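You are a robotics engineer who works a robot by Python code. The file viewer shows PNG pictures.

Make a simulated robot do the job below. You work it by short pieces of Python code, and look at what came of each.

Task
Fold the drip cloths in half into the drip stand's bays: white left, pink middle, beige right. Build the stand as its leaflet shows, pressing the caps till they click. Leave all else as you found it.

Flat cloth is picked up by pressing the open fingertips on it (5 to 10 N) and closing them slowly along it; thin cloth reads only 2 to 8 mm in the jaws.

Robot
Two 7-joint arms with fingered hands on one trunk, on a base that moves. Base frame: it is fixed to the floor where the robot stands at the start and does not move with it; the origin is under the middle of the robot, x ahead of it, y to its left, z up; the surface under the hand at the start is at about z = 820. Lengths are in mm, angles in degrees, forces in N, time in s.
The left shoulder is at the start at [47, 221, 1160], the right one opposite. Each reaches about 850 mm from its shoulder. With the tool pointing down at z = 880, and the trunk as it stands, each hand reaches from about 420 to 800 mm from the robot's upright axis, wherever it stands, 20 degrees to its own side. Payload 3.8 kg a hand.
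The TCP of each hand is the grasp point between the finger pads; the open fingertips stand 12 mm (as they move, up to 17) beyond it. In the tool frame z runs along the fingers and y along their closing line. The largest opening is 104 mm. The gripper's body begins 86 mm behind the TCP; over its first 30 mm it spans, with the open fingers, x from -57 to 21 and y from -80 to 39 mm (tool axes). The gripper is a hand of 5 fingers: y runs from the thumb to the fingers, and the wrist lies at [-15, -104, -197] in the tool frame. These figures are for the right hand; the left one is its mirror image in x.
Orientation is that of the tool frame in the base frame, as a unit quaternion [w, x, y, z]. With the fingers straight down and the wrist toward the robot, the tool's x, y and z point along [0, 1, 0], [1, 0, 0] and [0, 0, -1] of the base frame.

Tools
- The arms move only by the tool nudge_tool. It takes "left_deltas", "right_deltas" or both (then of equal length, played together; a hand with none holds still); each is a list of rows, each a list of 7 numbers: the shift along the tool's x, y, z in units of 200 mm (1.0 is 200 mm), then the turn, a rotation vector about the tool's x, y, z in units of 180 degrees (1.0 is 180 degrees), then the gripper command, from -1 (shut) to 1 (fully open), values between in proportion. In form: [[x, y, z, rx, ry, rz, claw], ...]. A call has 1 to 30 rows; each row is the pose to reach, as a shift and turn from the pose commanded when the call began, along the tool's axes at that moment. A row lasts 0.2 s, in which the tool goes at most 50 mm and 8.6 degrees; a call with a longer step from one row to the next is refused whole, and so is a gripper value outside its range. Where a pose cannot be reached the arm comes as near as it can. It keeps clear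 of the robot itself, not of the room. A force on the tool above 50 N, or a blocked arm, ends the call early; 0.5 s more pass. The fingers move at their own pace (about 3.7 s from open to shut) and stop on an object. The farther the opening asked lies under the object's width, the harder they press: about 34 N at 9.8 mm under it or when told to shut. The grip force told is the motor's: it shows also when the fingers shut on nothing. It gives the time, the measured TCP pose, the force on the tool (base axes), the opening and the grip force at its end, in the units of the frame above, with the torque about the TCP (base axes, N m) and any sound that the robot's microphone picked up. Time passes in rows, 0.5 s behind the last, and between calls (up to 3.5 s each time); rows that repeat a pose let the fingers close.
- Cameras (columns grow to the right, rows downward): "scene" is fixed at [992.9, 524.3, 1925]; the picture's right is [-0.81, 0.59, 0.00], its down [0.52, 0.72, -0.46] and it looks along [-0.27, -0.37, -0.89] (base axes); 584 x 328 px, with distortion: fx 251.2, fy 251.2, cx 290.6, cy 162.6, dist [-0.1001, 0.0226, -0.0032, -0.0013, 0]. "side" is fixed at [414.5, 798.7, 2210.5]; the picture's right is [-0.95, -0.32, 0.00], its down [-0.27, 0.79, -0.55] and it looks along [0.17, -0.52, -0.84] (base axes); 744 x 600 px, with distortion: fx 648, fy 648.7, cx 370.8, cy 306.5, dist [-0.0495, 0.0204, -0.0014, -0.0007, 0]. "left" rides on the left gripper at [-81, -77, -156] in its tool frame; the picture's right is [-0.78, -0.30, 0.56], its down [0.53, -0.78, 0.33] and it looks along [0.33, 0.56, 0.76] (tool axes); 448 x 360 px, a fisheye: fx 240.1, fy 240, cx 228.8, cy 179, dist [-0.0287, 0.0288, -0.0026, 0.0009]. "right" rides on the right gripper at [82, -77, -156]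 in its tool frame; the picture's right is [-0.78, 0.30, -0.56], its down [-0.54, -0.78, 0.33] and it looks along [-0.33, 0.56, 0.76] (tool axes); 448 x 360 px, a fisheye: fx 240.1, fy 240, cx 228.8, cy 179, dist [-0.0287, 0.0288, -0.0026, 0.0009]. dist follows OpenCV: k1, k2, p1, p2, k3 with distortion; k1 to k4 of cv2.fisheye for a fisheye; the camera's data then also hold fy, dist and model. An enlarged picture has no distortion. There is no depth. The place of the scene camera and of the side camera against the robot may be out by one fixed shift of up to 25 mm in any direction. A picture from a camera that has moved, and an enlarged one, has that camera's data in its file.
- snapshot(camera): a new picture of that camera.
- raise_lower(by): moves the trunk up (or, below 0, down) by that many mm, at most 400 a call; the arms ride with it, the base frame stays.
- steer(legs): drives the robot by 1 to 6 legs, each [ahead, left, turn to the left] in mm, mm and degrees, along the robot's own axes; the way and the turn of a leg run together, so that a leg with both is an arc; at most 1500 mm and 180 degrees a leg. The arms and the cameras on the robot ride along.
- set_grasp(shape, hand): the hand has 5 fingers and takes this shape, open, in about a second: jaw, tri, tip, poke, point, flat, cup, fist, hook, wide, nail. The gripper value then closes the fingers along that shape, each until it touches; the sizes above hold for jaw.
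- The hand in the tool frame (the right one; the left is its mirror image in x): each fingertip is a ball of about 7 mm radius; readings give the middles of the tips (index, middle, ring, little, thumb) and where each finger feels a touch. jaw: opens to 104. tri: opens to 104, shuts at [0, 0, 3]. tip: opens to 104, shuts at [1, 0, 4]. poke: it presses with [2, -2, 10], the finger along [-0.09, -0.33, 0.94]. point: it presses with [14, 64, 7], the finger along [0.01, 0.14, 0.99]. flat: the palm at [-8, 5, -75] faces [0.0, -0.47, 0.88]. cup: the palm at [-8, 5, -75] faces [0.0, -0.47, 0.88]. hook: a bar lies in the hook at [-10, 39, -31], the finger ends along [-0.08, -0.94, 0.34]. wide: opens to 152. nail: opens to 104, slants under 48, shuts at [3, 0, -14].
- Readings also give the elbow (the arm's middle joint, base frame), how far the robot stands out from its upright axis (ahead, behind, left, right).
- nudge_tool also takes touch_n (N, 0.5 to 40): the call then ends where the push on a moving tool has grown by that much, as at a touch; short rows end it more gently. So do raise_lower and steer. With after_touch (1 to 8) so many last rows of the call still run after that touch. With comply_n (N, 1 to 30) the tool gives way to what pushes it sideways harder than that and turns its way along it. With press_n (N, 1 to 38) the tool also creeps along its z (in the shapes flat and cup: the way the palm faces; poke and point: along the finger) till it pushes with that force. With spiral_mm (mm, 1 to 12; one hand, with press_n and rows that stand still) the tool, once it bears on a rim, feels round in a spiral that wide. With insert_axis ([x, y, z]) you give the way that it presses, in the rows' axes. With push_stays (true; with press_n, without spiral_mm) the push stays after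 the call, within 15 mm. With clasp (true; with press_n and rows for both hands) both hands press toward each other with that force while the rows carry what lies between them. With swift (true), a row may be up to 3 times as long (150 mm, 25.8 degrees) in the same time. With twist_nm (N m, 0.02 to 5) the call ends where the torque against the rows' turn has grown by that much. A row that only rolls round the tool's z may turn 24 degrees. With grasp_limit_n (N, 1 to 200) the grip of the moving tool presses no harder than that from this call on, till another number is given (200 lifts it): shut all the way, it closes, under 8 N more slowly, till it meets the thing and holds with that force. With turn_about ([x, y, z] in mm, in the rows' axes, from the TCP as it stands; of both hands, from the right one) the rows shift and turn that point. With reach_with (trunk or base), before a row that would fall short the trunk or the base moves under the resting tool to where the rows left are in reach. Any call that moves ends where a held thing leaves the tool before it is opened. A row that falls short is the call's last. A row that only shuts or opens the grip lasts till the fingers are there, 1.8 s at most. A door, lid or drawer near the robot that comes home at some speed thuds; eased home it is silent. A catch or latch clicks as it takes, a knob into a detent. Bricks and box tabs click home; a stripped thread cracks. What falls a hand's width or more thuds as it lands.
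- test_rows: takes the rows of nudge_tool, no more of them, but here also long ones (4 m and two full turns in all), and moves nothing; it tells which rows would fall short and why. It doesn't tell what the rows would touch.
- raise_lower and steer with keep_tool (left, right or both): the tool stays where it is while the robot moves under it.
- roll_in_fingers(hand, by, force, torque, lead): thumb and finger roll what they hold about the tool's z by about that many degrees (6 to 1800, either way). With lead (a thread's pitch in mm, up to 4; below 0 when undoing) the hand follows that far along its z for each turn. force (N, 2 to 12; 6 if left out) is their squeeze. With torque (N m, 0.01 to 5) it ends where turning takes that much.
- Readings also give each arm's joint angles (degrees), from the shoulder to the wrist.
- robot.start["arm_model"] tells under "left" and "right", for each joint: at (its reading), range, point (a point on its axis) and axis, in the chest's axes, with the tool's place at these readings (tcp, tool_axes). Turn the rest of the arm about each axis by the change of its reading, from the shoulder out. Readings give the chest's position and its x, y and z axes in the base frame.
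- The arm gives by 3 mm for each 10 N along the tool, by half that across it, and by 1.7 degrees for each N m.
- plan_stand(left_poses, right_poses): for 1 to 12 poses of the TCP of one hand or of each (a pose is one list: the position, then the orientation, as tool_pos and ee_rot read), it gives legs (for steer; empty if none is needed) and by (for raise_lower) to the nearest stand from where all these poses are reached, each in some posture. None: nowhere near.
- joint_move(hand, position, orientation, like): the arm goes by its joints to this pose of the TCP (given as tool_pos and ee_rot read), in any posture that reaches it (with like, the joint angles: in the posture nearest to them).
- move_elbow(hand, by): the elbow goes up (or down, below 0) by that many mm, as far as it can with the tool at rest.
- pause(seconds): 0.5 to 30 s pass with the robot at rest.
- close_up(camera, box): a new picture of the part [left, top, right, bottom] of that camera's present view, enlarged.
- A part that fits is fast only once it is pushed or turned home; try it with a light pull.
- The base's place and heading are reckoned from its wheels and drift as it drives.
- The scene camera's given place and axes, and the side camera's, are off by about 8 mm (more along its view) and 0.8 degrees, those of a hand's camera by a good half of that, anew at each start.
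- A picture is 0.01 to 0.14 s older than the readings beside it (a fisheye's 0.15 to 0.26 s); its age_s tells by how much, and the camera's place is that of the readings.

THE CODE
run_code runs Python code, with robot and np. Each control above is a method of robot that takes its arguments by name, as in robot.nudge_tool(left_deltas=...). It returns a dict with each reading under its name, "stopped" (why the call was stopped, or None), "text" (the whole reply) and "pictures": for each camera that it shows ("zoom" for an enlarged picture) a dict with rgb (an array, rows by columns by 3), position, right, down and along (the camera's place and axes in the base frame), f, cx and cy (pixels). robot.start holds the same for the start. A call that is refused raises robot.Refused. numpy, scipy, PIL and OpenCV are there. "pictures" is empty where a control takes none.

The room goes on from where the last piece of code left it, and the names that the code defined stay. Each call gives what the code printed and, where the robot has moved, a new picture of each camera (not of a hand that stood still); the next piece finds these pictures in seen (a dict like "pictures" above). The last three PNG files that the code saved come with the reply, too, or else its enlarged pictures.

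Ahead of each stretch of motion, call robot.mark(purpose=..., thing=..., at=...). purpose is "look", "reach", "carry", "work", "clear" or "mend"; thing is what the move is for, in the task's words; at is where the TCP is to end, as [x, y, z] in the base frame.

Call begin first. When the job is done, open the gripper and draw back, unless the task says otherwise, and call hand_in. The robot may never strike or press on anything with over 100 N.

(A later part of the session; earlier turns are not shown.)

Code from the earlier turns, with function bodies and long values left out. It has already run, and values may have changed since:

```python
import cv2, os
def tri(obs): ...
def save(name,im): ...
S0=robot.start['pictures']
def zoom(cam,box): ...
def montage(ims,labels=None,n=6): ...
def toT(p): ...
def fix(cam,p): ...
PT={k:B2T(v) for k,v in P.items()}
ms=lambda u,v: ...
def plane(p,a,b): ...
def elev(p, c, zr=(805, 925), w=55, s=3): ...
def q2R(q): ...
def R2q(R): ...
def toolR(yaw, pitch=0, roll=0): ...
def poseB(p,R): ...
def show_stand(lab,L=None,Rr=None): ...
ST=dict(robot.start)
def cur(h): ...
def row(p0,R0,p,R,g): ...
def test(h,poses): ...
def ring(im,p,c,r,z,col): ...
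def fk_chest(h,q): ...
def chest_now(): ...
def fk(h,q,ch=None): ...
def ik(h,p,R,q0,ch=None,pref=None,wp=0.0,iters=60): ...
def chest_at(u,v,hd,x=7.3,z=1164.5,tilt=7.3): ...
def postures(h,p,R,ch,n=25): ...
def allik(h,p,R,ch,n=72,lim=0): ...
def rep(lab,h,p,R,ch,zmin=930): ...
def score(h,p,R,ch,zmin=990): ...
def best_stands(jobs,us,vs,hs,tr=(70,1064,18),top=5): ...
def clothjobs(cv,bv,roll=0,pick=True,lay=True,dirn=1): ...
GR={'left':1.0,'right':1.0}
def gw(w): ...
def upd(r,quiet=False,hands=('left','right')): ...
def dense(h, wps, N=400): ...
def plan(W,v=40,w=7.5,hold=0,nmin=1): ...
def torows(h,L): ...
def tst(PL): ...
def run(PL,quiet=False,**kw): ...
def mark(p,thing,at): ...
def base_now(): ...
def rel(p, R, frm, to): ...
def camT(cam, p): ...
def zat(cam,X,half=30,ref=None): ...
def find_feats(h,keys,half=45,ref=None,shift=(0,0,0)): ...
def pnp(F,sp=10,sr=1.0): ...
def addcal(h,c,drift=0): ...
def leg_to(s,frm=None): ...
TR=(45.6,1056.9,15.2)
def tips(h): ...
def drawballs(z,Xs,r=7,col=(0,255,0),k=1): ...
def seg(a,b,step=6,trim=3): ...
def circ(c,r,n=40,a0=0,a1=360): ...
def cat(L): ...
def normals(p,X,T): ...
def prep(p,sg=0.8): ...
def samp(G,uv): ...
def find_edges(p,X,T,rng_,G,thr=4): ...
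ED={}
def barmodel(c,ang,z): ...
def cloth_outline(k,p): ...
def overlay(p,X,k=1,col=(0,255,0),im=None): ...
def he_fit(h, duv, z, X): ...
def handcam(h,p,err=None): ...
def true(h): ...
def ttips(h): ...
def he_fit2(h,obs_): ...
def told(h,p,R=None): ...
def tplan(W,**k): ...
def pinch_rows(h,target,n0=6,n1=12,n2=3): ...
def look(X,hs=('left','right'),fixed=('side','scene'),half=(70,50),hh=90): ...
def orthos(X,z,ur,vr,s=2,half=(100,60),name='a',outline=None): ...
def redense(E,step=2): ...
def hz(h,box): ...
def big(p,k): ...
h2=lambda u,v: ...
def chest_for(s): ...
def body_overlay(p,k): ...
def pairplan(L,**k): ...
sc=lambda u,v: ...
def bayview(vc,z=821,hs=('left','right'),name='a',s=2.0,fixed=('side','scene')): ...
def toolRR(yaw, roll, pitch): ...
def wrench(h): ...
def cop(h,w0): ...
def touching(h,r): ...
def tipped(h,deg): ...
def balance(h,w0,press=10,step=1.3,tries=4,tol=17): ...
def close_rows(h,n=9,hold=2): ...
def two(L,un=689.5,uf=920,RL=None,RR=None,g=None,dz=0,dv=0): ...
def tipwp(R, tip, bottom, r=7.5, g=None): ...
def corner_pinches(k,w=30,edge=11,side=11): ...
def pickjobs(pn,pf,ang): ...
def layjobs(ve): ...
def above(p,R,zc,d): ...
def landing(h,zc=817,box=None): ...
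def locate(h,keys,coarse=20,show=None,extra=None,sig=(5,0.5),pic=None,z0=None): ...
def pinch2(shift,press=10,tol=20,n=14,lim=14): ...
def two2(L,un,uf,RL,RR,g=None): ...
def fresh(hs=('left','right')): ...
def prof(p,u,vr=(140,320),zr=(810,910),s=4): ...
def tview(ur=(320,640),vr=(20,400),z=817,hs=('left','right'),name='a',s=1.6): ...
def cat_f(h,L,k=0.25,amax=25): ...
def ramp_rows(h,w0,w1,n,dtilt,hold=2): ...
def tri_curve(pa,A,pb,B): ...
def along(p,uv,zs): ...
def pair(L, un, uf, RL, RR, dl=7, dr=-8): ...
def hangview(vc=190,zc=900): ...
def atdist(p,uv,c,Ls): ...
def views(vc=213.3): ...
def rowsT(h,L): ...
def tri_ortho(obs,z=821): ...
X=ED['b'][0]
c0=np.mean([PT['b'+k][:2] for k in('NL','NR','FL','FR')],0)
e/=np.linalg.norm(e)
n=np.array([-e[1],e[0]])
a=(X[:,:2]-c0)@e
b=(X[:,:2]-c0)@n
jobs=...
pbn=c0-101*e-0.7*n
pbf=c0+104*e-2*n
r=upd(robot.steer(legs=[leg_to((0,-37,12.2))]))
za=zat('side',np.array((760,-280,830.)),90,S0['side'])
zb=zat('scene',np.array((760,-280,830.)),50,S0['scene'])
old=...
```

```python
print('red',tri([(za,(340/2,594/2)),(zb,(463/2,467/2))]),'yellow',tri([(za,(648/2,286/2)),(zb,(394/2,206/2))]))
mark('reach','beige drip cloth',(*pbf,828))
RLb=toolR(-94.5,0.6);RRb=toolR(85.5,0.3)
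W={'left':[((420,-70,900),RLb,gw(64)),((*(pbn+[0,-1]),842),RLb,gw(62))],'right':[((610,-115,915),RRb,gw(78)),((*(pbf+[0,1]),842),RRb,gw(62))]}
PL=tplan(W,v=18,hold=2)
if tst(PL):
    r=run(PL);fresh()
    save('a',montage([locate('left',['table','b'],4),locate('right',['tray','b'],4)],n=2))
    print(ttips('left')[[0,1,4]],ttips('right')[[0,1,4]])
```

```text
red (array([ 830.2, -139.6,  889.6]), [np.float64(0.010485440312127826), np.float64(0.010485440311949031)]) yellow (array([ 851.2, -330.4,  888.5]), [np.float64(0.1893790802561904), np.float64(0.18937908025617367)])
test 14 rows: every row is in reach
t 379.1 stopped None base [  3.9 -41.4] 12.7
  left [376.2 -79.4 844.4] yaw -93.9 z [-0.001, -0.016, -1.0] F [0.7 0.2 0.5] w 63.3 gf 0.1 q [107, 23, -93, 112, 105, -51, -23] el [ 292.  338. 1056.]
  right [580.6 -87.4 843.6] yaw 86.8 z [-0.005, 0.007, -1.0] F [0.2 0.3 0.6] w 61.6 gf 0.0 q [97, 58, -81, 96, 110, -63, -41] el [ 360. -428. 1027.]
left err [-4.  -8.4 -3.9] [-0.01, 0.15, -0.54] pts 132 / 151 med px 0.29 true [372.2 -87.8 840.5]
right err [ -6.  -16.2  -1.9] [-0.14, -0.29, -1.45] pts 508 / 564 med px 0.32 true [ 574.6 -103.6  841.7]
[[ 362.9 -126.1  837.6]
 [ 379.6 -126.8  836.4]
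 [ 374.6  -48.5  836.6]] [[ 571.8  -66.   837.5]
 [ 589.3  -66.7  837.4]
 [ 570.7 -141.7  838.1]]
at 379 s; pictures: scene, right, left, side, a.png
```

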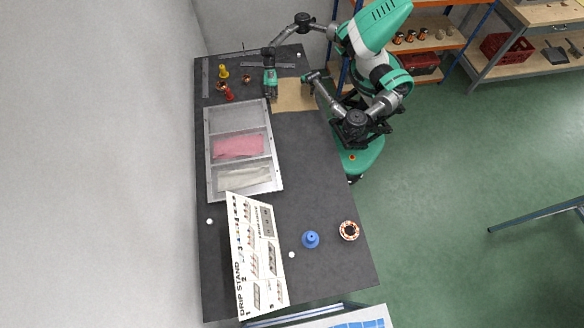

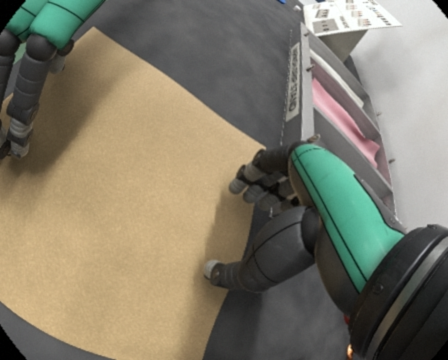

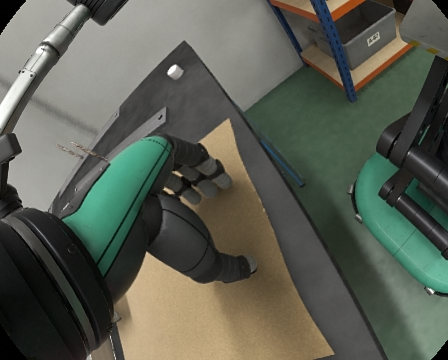

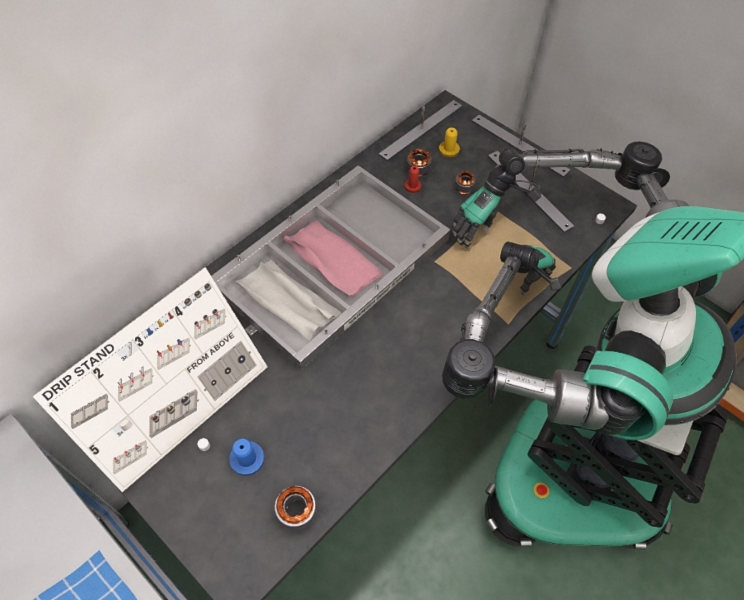

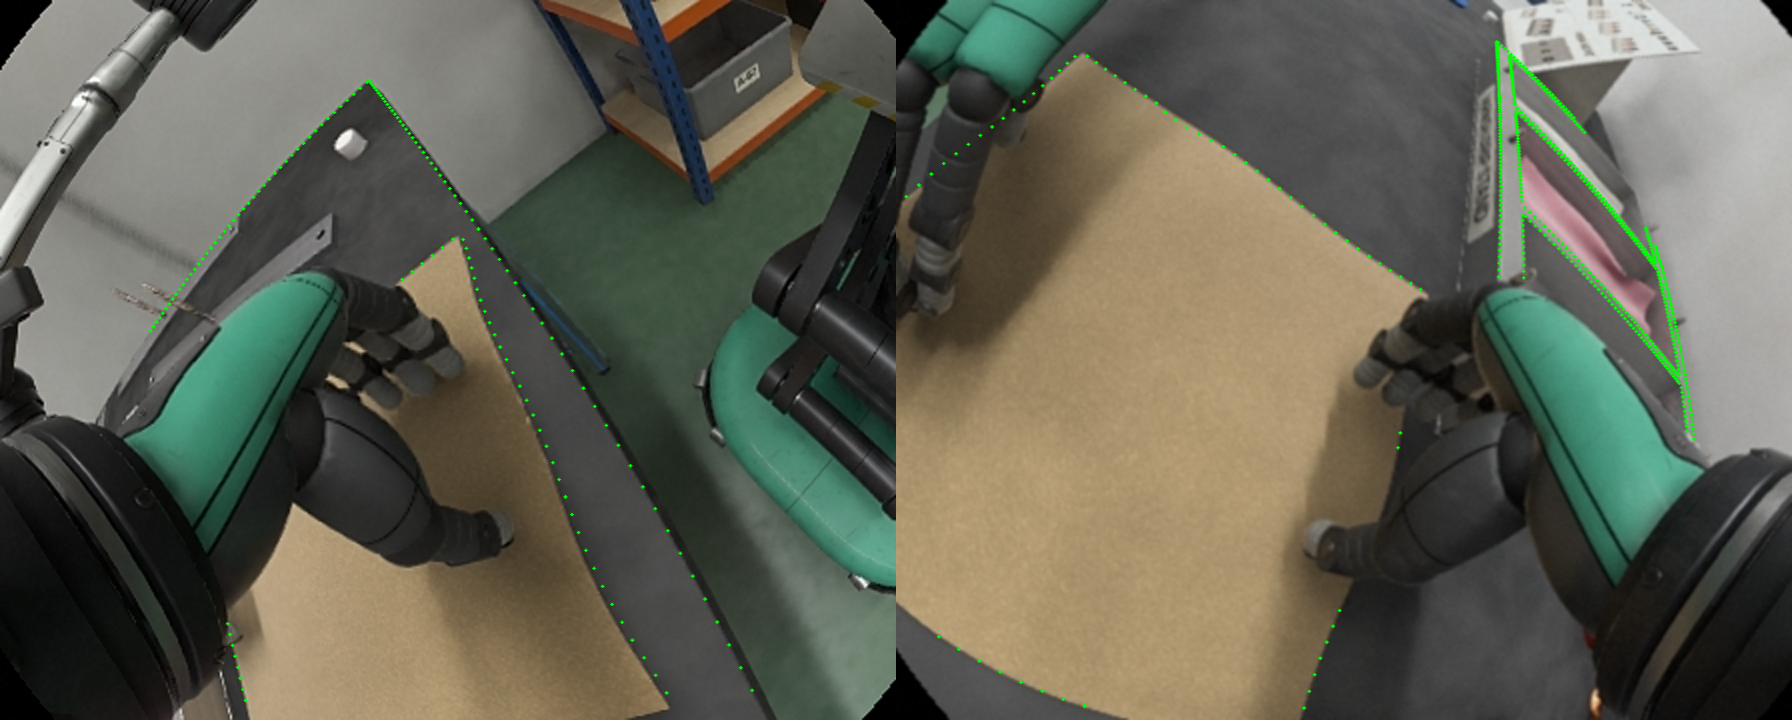

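```python
mark('work','beige drip cloth',(*pbf,827))
sh={'left':np.array([-1,-0.8,-9.]),'right':np.array([0,-1.8,-10.])}
r=run({h:[(cur(h)[0]+sh[h]*k,cur(h)[1],GR[h]) for k in(0.4,0.8,1)] for h in sh},quiet=True)
W0={h:wrench(h) for h in sh};print(W0)
r=run({h:[(cur(h)[0]+[0,0,-2],cur(h)[1],GR[h])]*8 for h in sh},quiet=True,press_n=10,grasp_limit_n=25)
def balance2(hs,W0,target=-5,tol=16,press=10):
    step={h:0.5 for h in hs};last={h:0 for h in hs}
    for i in range(4):
        C={h:cop(h,W0[h]) for h in hs};print({h:np.round(c,1) for h,c in C.items()})
        bad=[h for h in hs if abs(C[h][0]-target)>tol or C[h][1]<6]
        if not bad: return True
        PL={}
        for h in bad:
            s=np.sign(C[h][0]-target) if abs(C[h][0]-target)>tol else 0
            if last[h] and s and s!=last[h]: step[h]*=0.5
            last[h]=s or last[h];PL[h]=[(*tipped(h,s*step[h]),GR[h])]*4
        run(PL,quiet=True,press_n=press)
    return False
if balance2(sh,W0):
    r=run({h:ramp_rows(h,62,32,8,0.5) for h in sh},press_n=10)
fresh();tview(vr=(-270,80))
print({h:np.round(cop(h,W0[h]),1) for h in sh},ttips('left')[[0,4]],ttips('right')[[0,4]])
zl=zoom('left',[170,140,320,290]);zr=zoom('right',[130,140,290,300])
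save('c',montage([cv2.resize(z['rgb'],(700,700)) for z in (zl,zr)],n=2))
```

```text
{'left': array([ 0.4,  0.2,  0.6,  0. ,  0. , -0. ]), 'right': array([ 0.2,  0.6,  0.4, -0.1,  0. ,  0. ])}
{'left': array([-37.9,   9.8]), 'right': array([-18.9,   8.7])}
{'left': array([16.6,  8.4]), 'right': array([-5.7,  8.4])}
{'left': array([33.1,  8.7]), 'right': array([-16.2,   8.4])}
{'left': array([-23.5,  10.2]), 'right': array([-21.3,   8.4])}
{'left': array([-22.8,   8.3]), 'right': array([-2.8,  9.3])} [[ 360.1 -127.3  823.2]
 [ 371.7  -51.8  823.5]] [[ 571.   -73.1  822.5]
 [ 571.3 -141.8  823.9]]
at 388 s; pictures: scene, right, left, side, a.png, c.png
```

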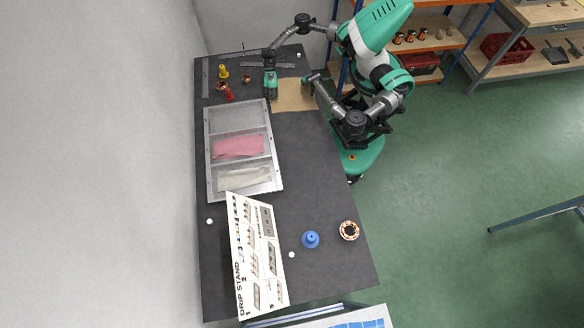

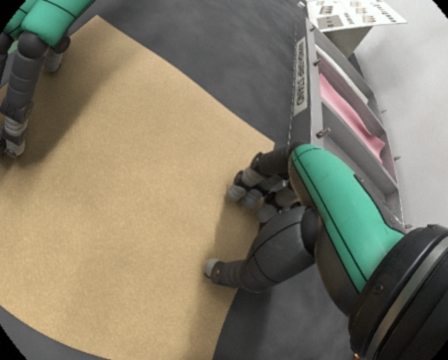

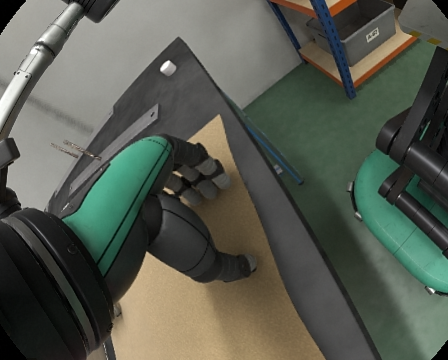

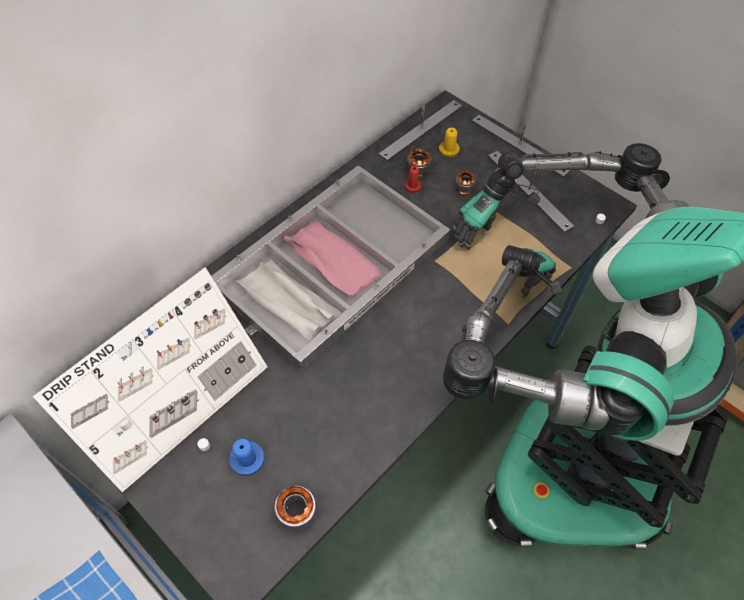

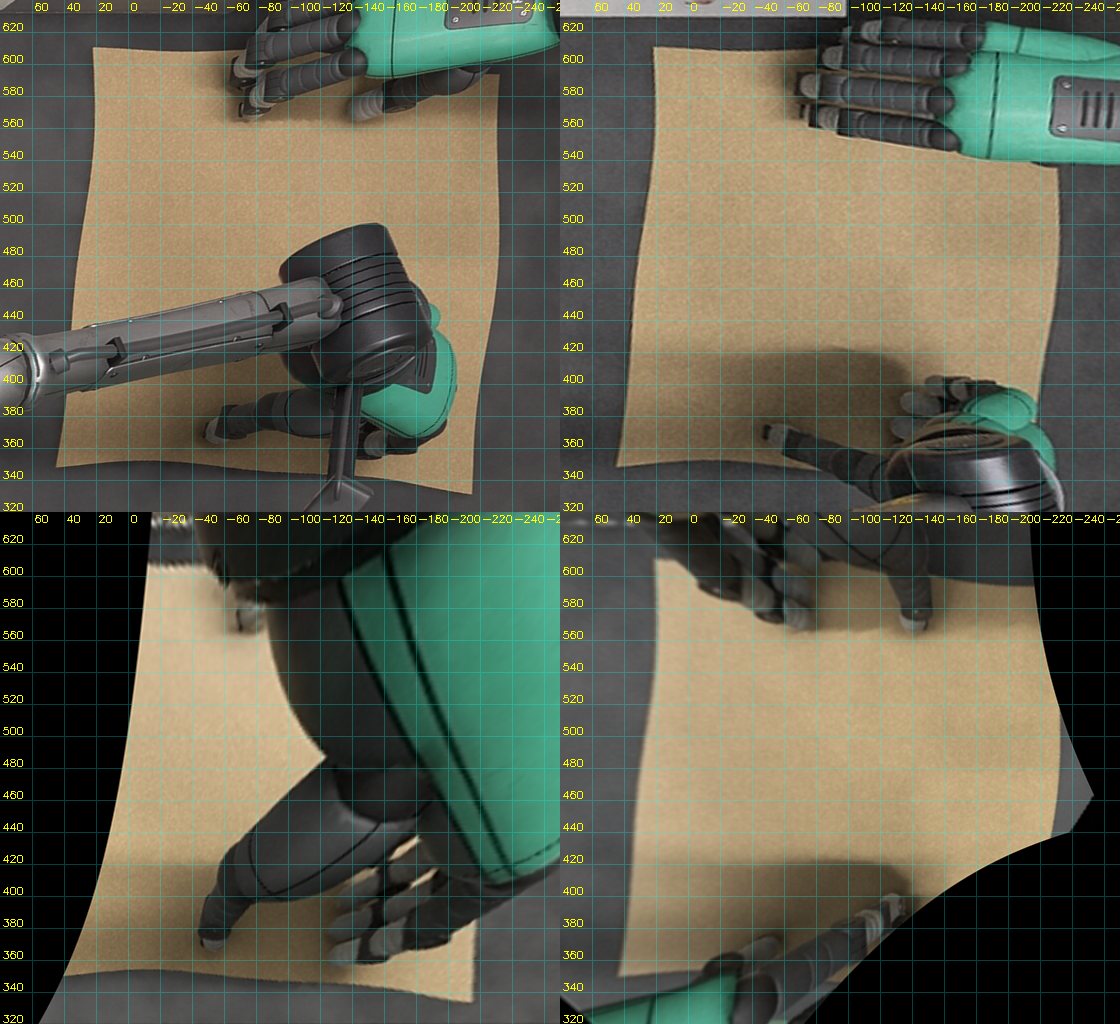

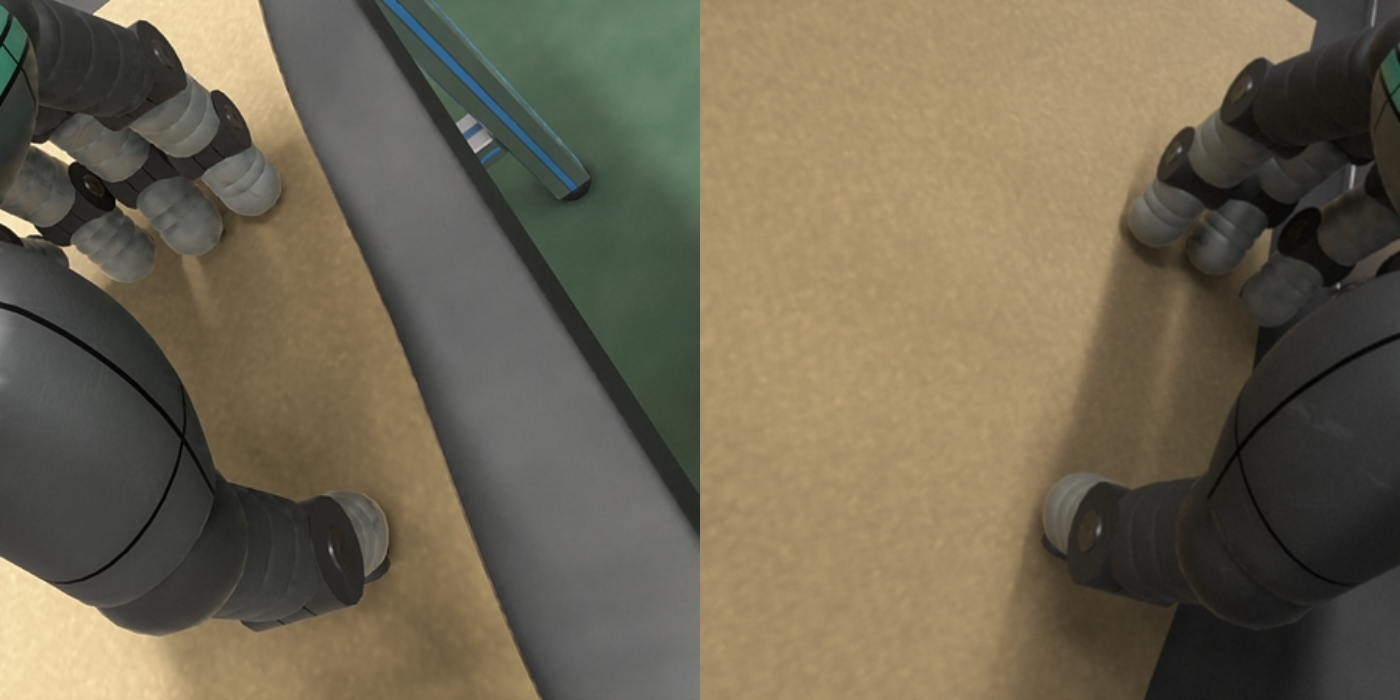

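```python
r=run({'left':ramp_rows('left',62,32,8,0.15),'right':ramp_rows('right',62,32,8,0.4)},press_n=10)
fresh();tview(vr=(-270,80))
print({h:np.round(cop(h,W0[h]),1) for h in sh},ttips('left')[[0,4]],ttips('right')[[0,4]])
zl=zoom('left',[170,140,320,290]);zr=zoom('right',[130,140,290,300])
save('c',montage([cv2.resize(z['rgb'],(700,700)) for z in (zl,zr)],n=2))
```

```text
t 392.4 stopped stopped in row 9 (left hand): the held thing left the tool; the commanded pose is now the measured one base [  3.9 -41.4] 12.7
  left [374.6 -83.5 831.1] yaw -93.9 z [0.001, -0.028, -1.0] F [ 0.1 -0.6  2.8] w 29.6 gf 0.0 q [105, 23, -94, 112, 102, -50, -22] el [ 293.  337. 1046.]
  right [580.3 -86.4 827.7] yaw 86.8 z [-0.002, 0.01, -1.0] F [0.3 0.6 1. ] w 22.8 gf 13.6 q [95, 58, -81, 97, 109, -62, -42] el [ 359. -428. 1020.]
  >> stopped in row 9 (left hand): the held thing left the tool; the commanded pose is now the measured one
{'left': array([18.8,  2.2]), 'right': array([29. ,  0.6])} [[ 363.7 -112.5  824.3]
 [ 372.3  -71.   825.9]] [[ 569.2  -89.3  823.7]
 [ 572.3 -105.7  827.3]]
at 393 s; pictures: scene, right, left, side, a.png, c.png
```

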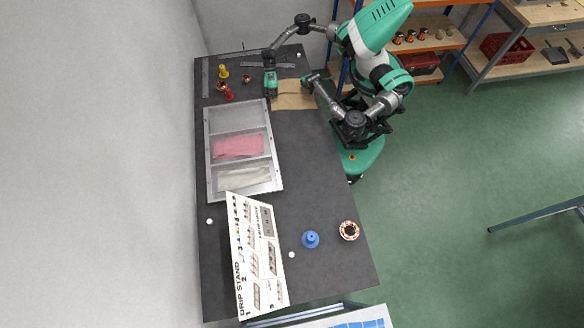

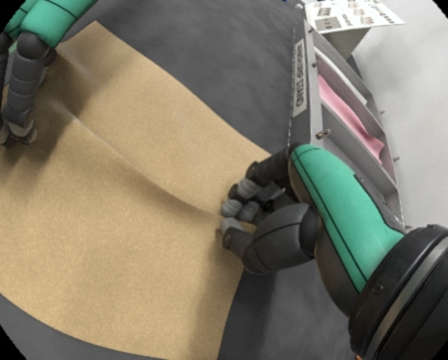

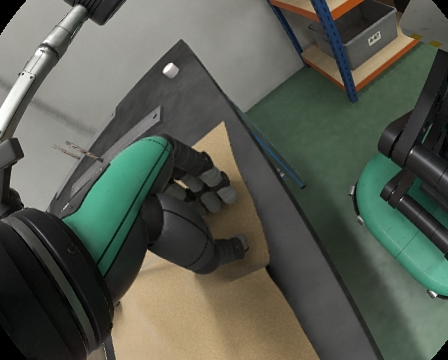

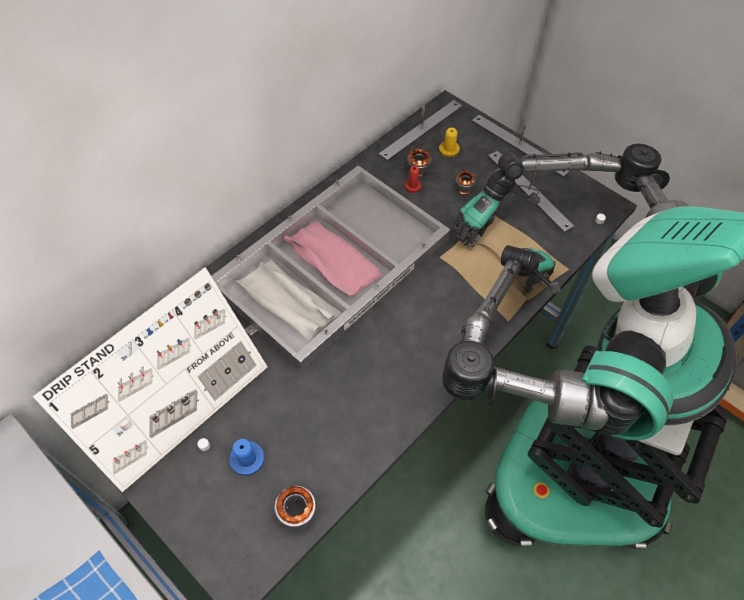

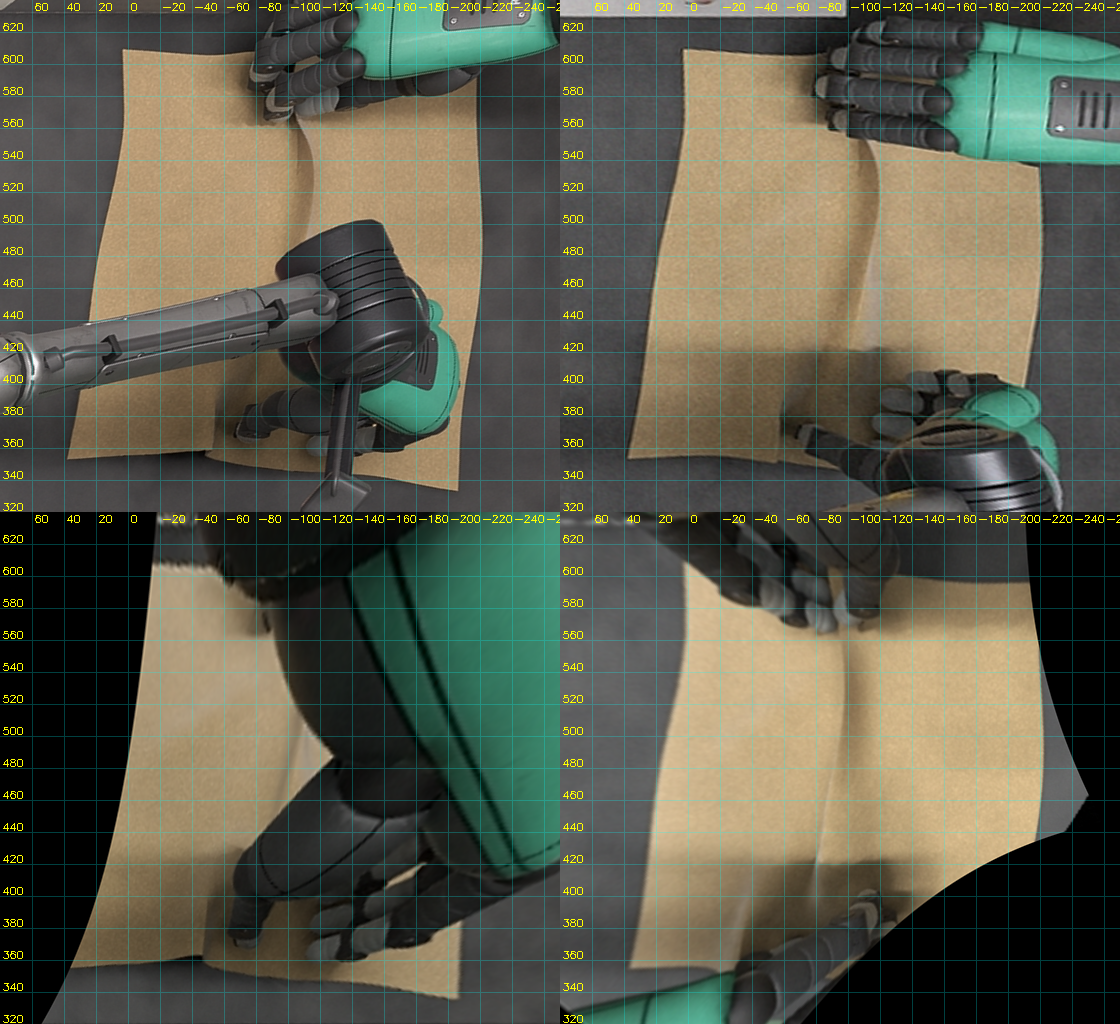

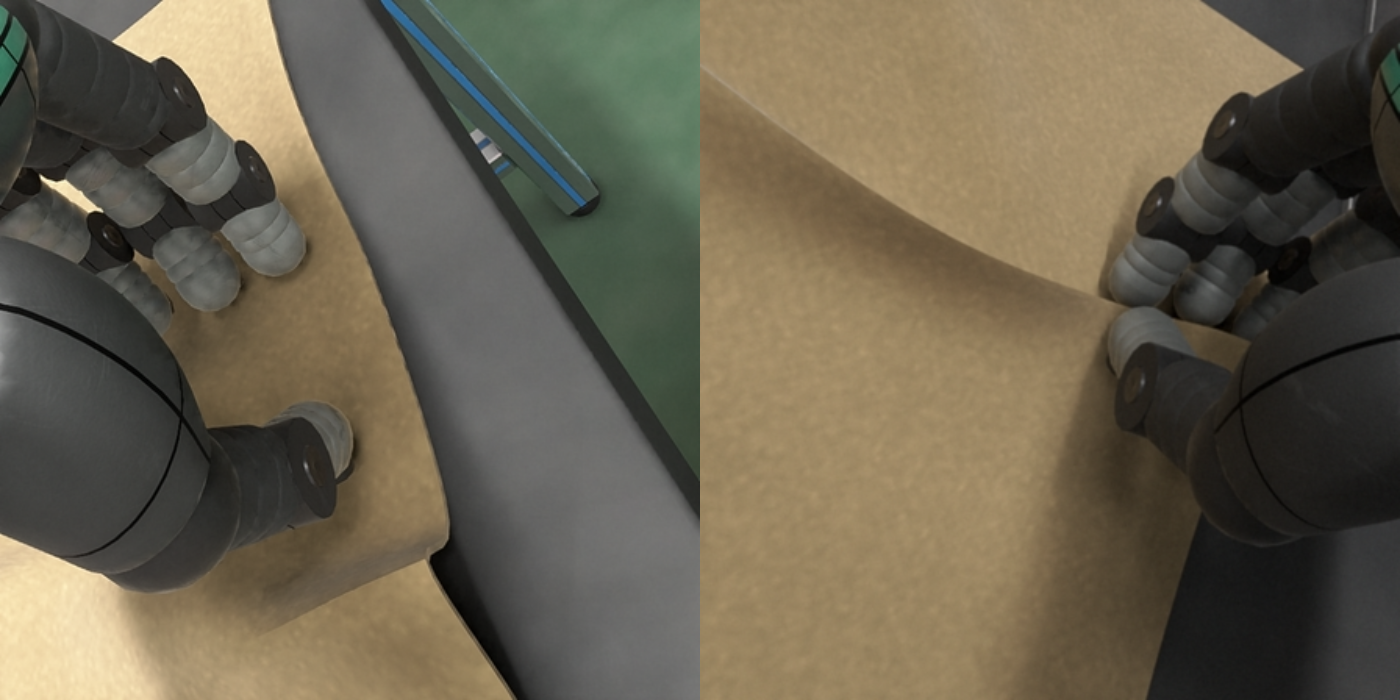

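```python
import time
fresh()
for c in ('side','scene'): seen[c]=robot.snapshot(camera=c)['pictures'][c]
tview((320,640),(-260,80),817,name='a',s=1.8)
save('b',big(seen['left'],2));save('c',big(seen['right'],2))
for h in ('left','right'):
    print(h,true(h)[0],np.round(ttips(h),1).tolist(),ST[h+'_grip_width'],wrench(h).round(2), GR[h])
print(RLb.round(3),RRb.round(3),c0,e,n,pbn,pbf)
```

```text
left [370.6 -91.8 827.2] [[363.7, -112.5, 824.3], [379.1, -116.6, 824.7], [396.5, -116.9, 828.0], [411.8, -120.7, 839.2], [372.3, -71.0, 825.9]] 29.6 [ 0.1 -0.6  2.8 -0.   0.1 -0. ] -0.3846153846153846
right [ 574.3 -102.6  825.8] [[569.2, -89.3, 823.7], [587.1, -85.0, 823.0], [604.1, -87.6, 824.7], [618.4, -87.1, 837.3], [572.3, -105.7, 827.3]] 22.8 [ 0.3  0.6  1.  -0.1  0.1  0. ] -0.3846153846153846
[[ 1.  -0.1 -0. ]
 [-0.1 -1.  -0. ]
 [ 0.   0.  -1. ]] [[-1.   0.1  0. ]
 [ 0.1  1.   0. ]
 [ 0.   0.  -1. ]] [470.4 -95.5] [ 1.  -0.1] [0.1 1. ] [369.7 -88.3] [ 574.  -105.8]
at 393 s; pictures: a.png, b.png, c.png
```

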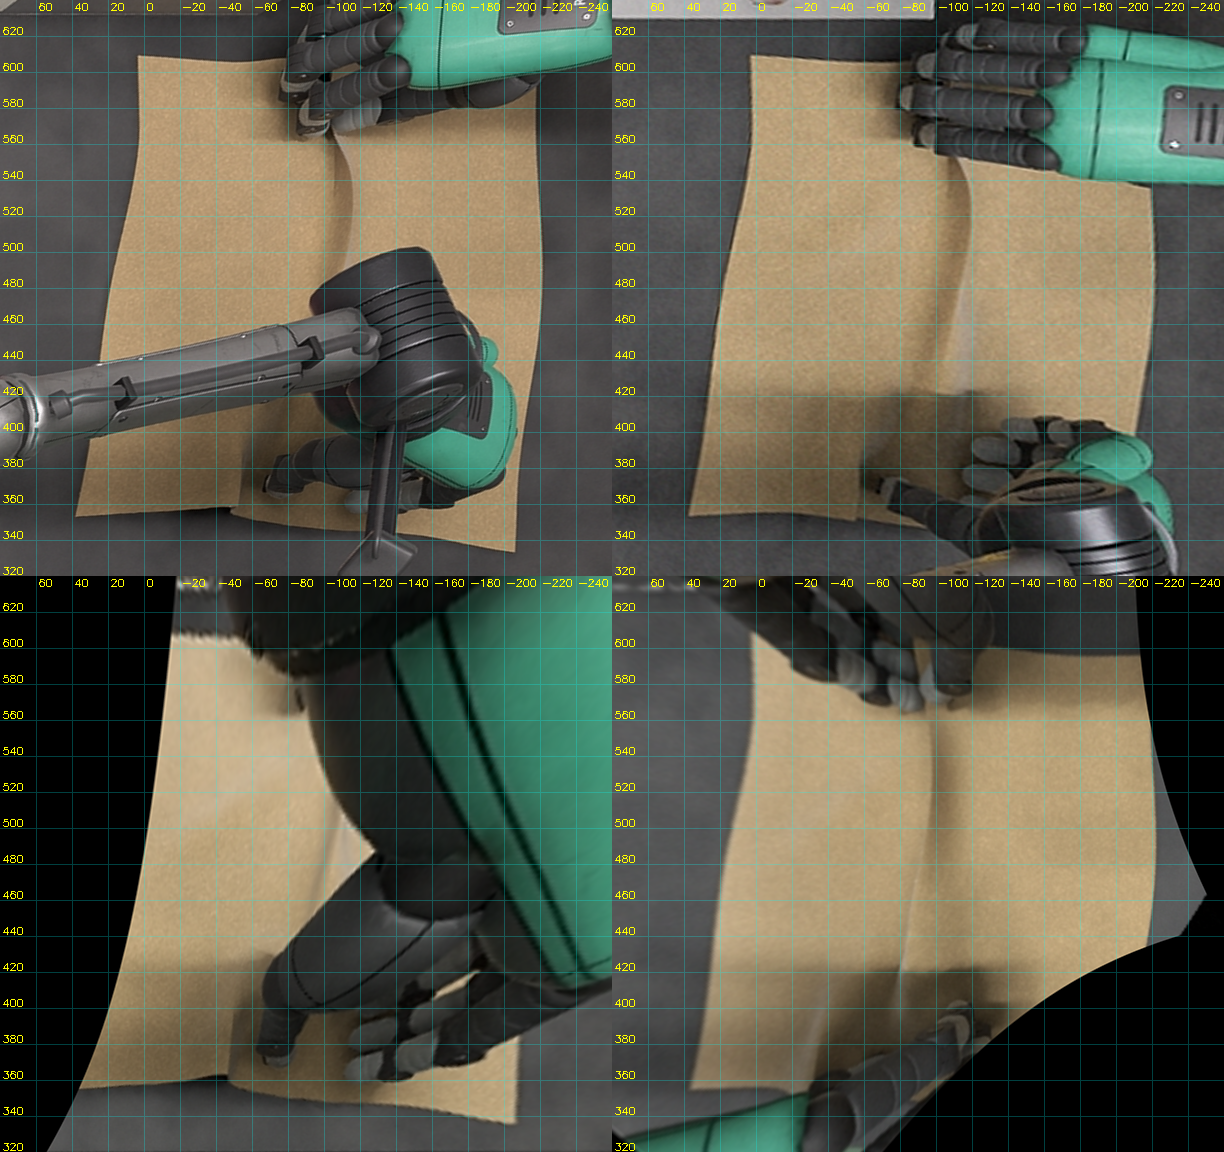

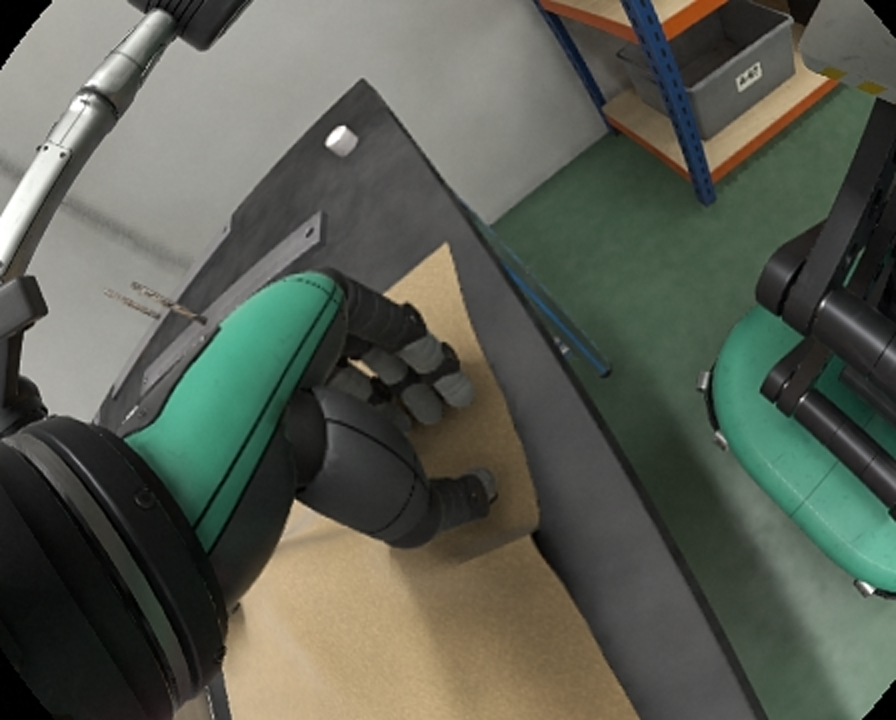

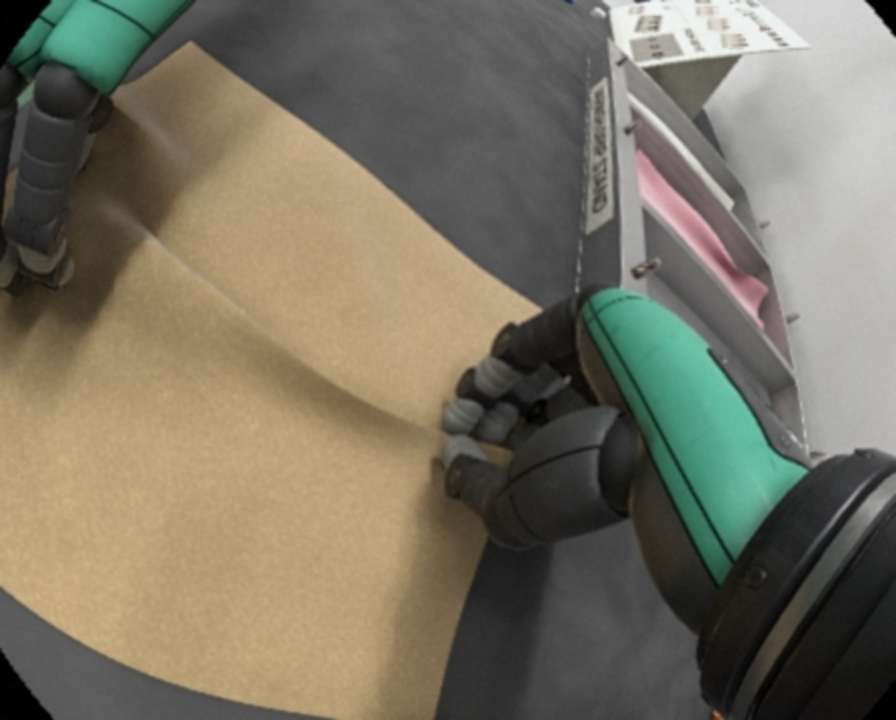

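```python
mark('mend','beige cloth',(374,-86,845))
pl,Rl=true('left');pr,Rr=true('right')
PLl=tplan({'left':[(pl+[0,0,10],RLb,gw(40)),((374,-85,845),RLb,gw(64))]},v=6,nmin=10)['left']
p0,R0=cur('right')
PLr=[(p0,R0,float(g)) for g in np.linspace(GR['right'],-1,5)[1:]]+[(p0,R0,-1.)]*2+[(p0+[0,0,dz],R0,-1.) for dz in (4,9,14,18,18)]
while len(PLl)<len(PLr): PLl.append(PLl[-1])
while len(PLr)<len(PLl): PLr.append(PLr[-1])
r=run({'left':PLl,'right':PLr},grasp_limit_n=25)
fresh()
for c in ('side','scene'): seen[c]=robot.snapshot(camera=c)['pictures'][c]
tview((320,640),(-260,80),817,name='a',s=1.8)
save('b',big(seen['left'],2));save('c',big(seen['right'],2))
for h in ('left','right'):
    print(h,true(h)[0],np.round(ttips(h),1).tolist(),ST[h+'_grip_width'],wrench(h).round(2), GR[h])
```

```text
t 395.1 stopped None base [  3.9 -41.4] 12.7
  left [377.9 -76.3 847.3] yaw -93.9 z [0.001, -0.008, -1.0] F [0.2 0.3 0.4] w 63.8 gf 0.0 q [107, 24, -92, 112, 104, -53, -23] el [ 292.  339. 1054.]
  right [581.  -86.4 845.7] yaw 86.8 z [-0.002, 0.01, -1.0] F [0.5 0.2 0.3] w 0.0 gf 24.7 q [96, 58, -80, 96, 110, -64, -41] el [ 360. -428. 1025.]
left [373.9 -84.7 843.4] [[365.1, -123.4, 839.8], [382.1, -124.2, 839.6], [398.7, -127.1, 843.5], [413.3, -128.2, 855.7], [376.5, -45.4, 840.8]] 63.8 [ 0.2  0.3  0.4 -0.   0.   0. ] 0.23076923076923084
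right [ 575.  -102.6  843.8] [[569.1, -98.3, 840.1], [587.2, -101.8, 839.4], [603.1, -105.8, 844.3], [618.0, -105.3, 855.9], [575.8, -109.2, 841.8]] 0.0 [ 0.5  0.2  0.3 -0.1  0.1  0. ] -1.0
at 395 s; pictures: scene, right, left, side, a.png, b.png, c.png
```

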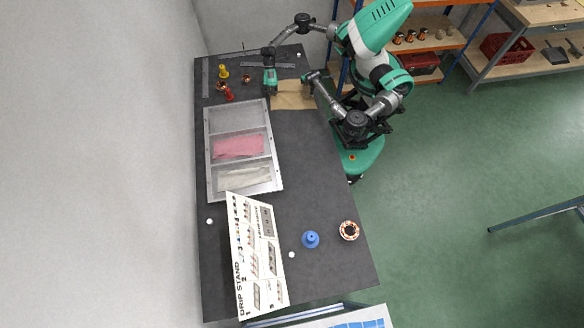

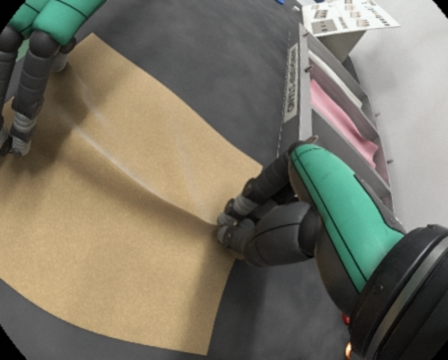

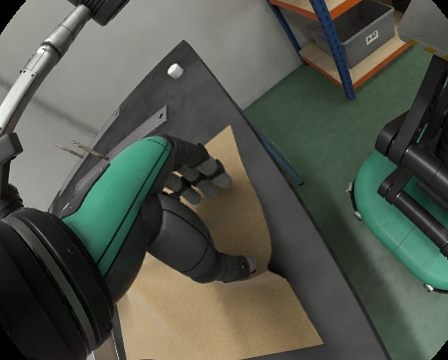

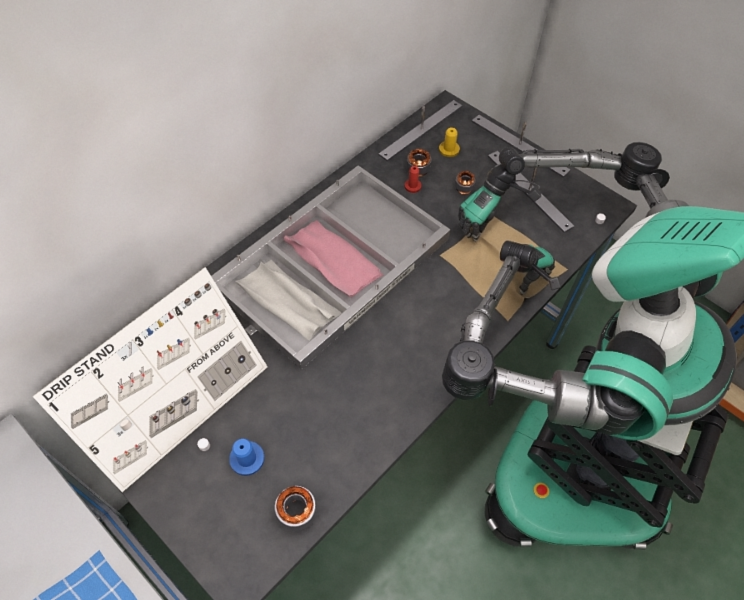

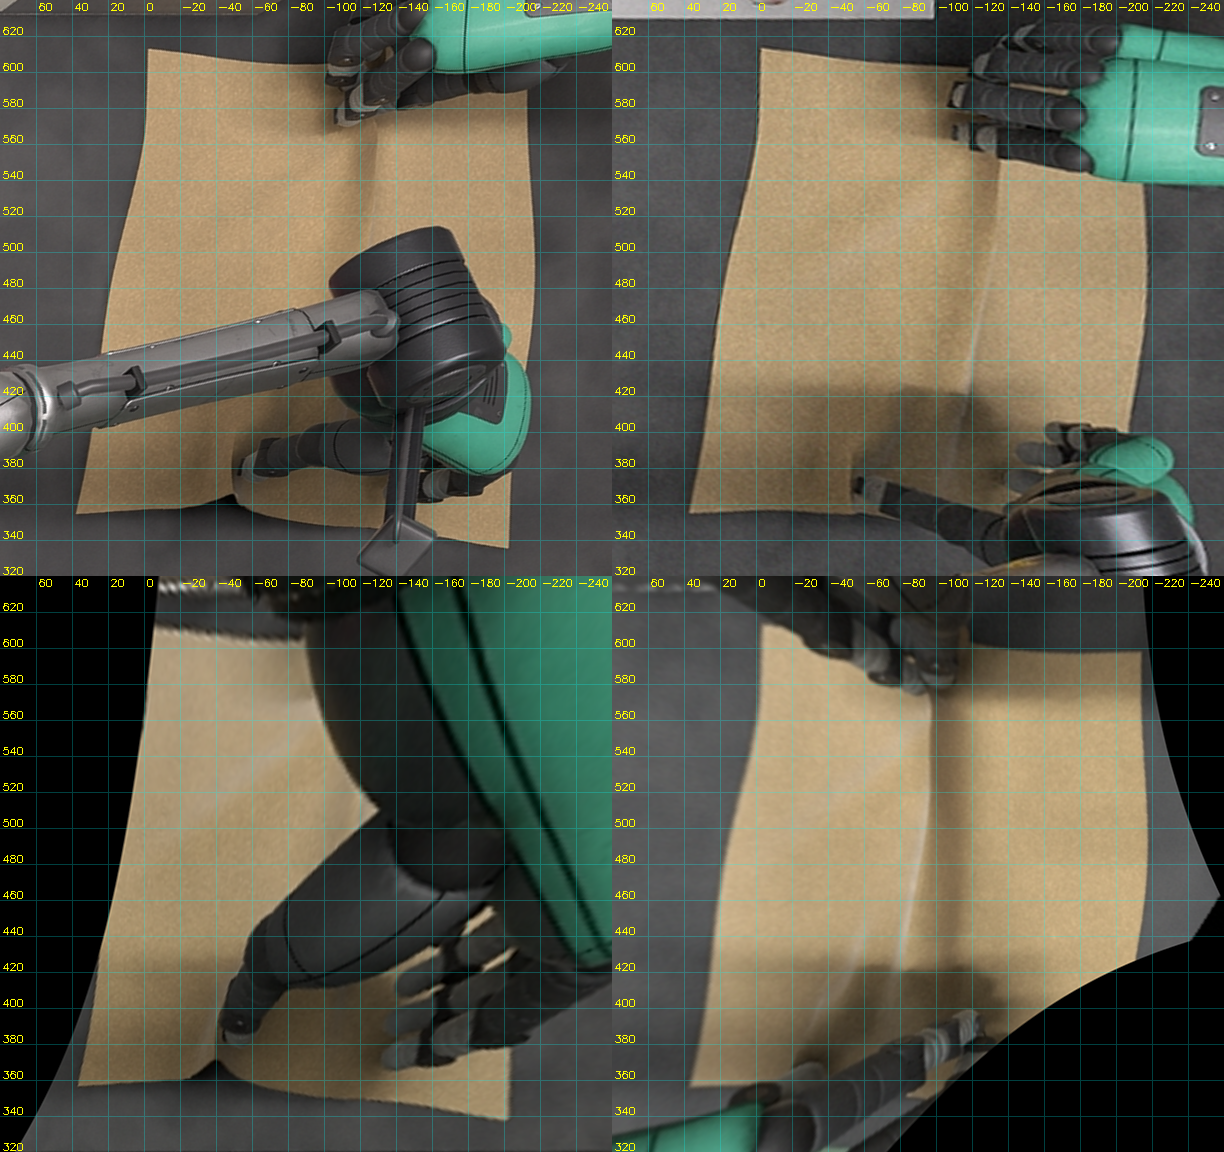

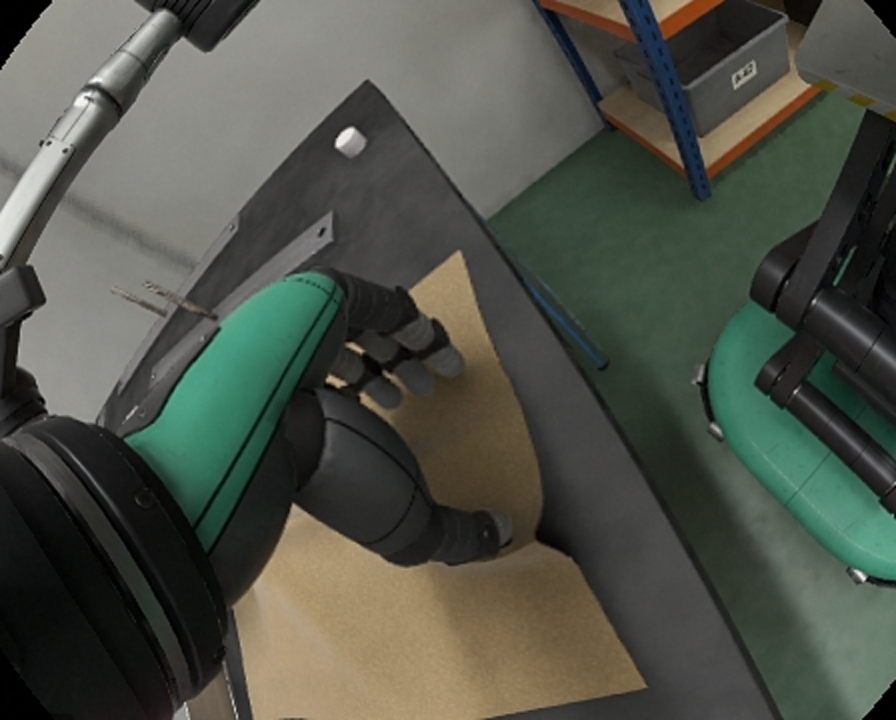

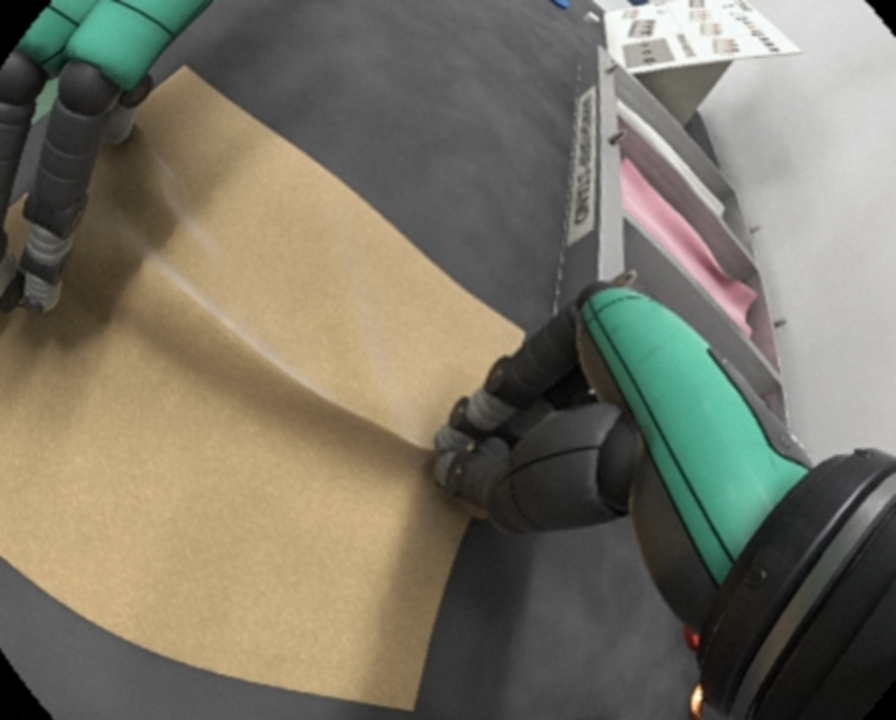

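```python
mark('mend','beige cloth',(374,-66,827))
W0={'left':wrench('left')}
r=run(tplan({'left':[((374,-68,846),RLb,gw(89)),((374,-66,831),RLb,gw(89))]},v=8,nmin=6,hold=1),quiet=True)
p,R=cur('left');r=run({'left':[(p,R,GR['left'])]*7},quiet=True,press_n=8)
ok=balance2(['left'],W0,target=0,tol=25,press=8);print(ok,np.round(ttips('left'),1).tolist())
if ok:
    r=run({'left':ramp_rows('left',89,102,5,0,hold=2)},press_n=8)
    print(cop('left',W0['left']))
fresh()
tview((320,640),(-260,80),817,name='a',s=1.8)
save('b',big(seen['left'],2))
```

```text
{'left': array([9.6, 6.6])}
True [[363.5, -116.5, 822.4], [380.4, -117.7, 822.4], [396.8, -119.3, 825.4], [412.0, -121.2, 842.6], [377.7, -13.2, 821.9]]
t 406.0 stopped None base [  3.9 -41.4] 12.7
  left [378.2 -58.1 829.5] yaw -94.0 z [0.005, -0.017, -1.0] F [ 1.5 -0.6  7.5] w 93.3 gf 0.0 q [105, 27, -93, 114, 103, -52, -26] el [ 282.  355. 1043.]
(np.float64(34.52725032717261), np.float64(7.1))
at 408 s; pictures: scene, left, side, a.png, b.png
```

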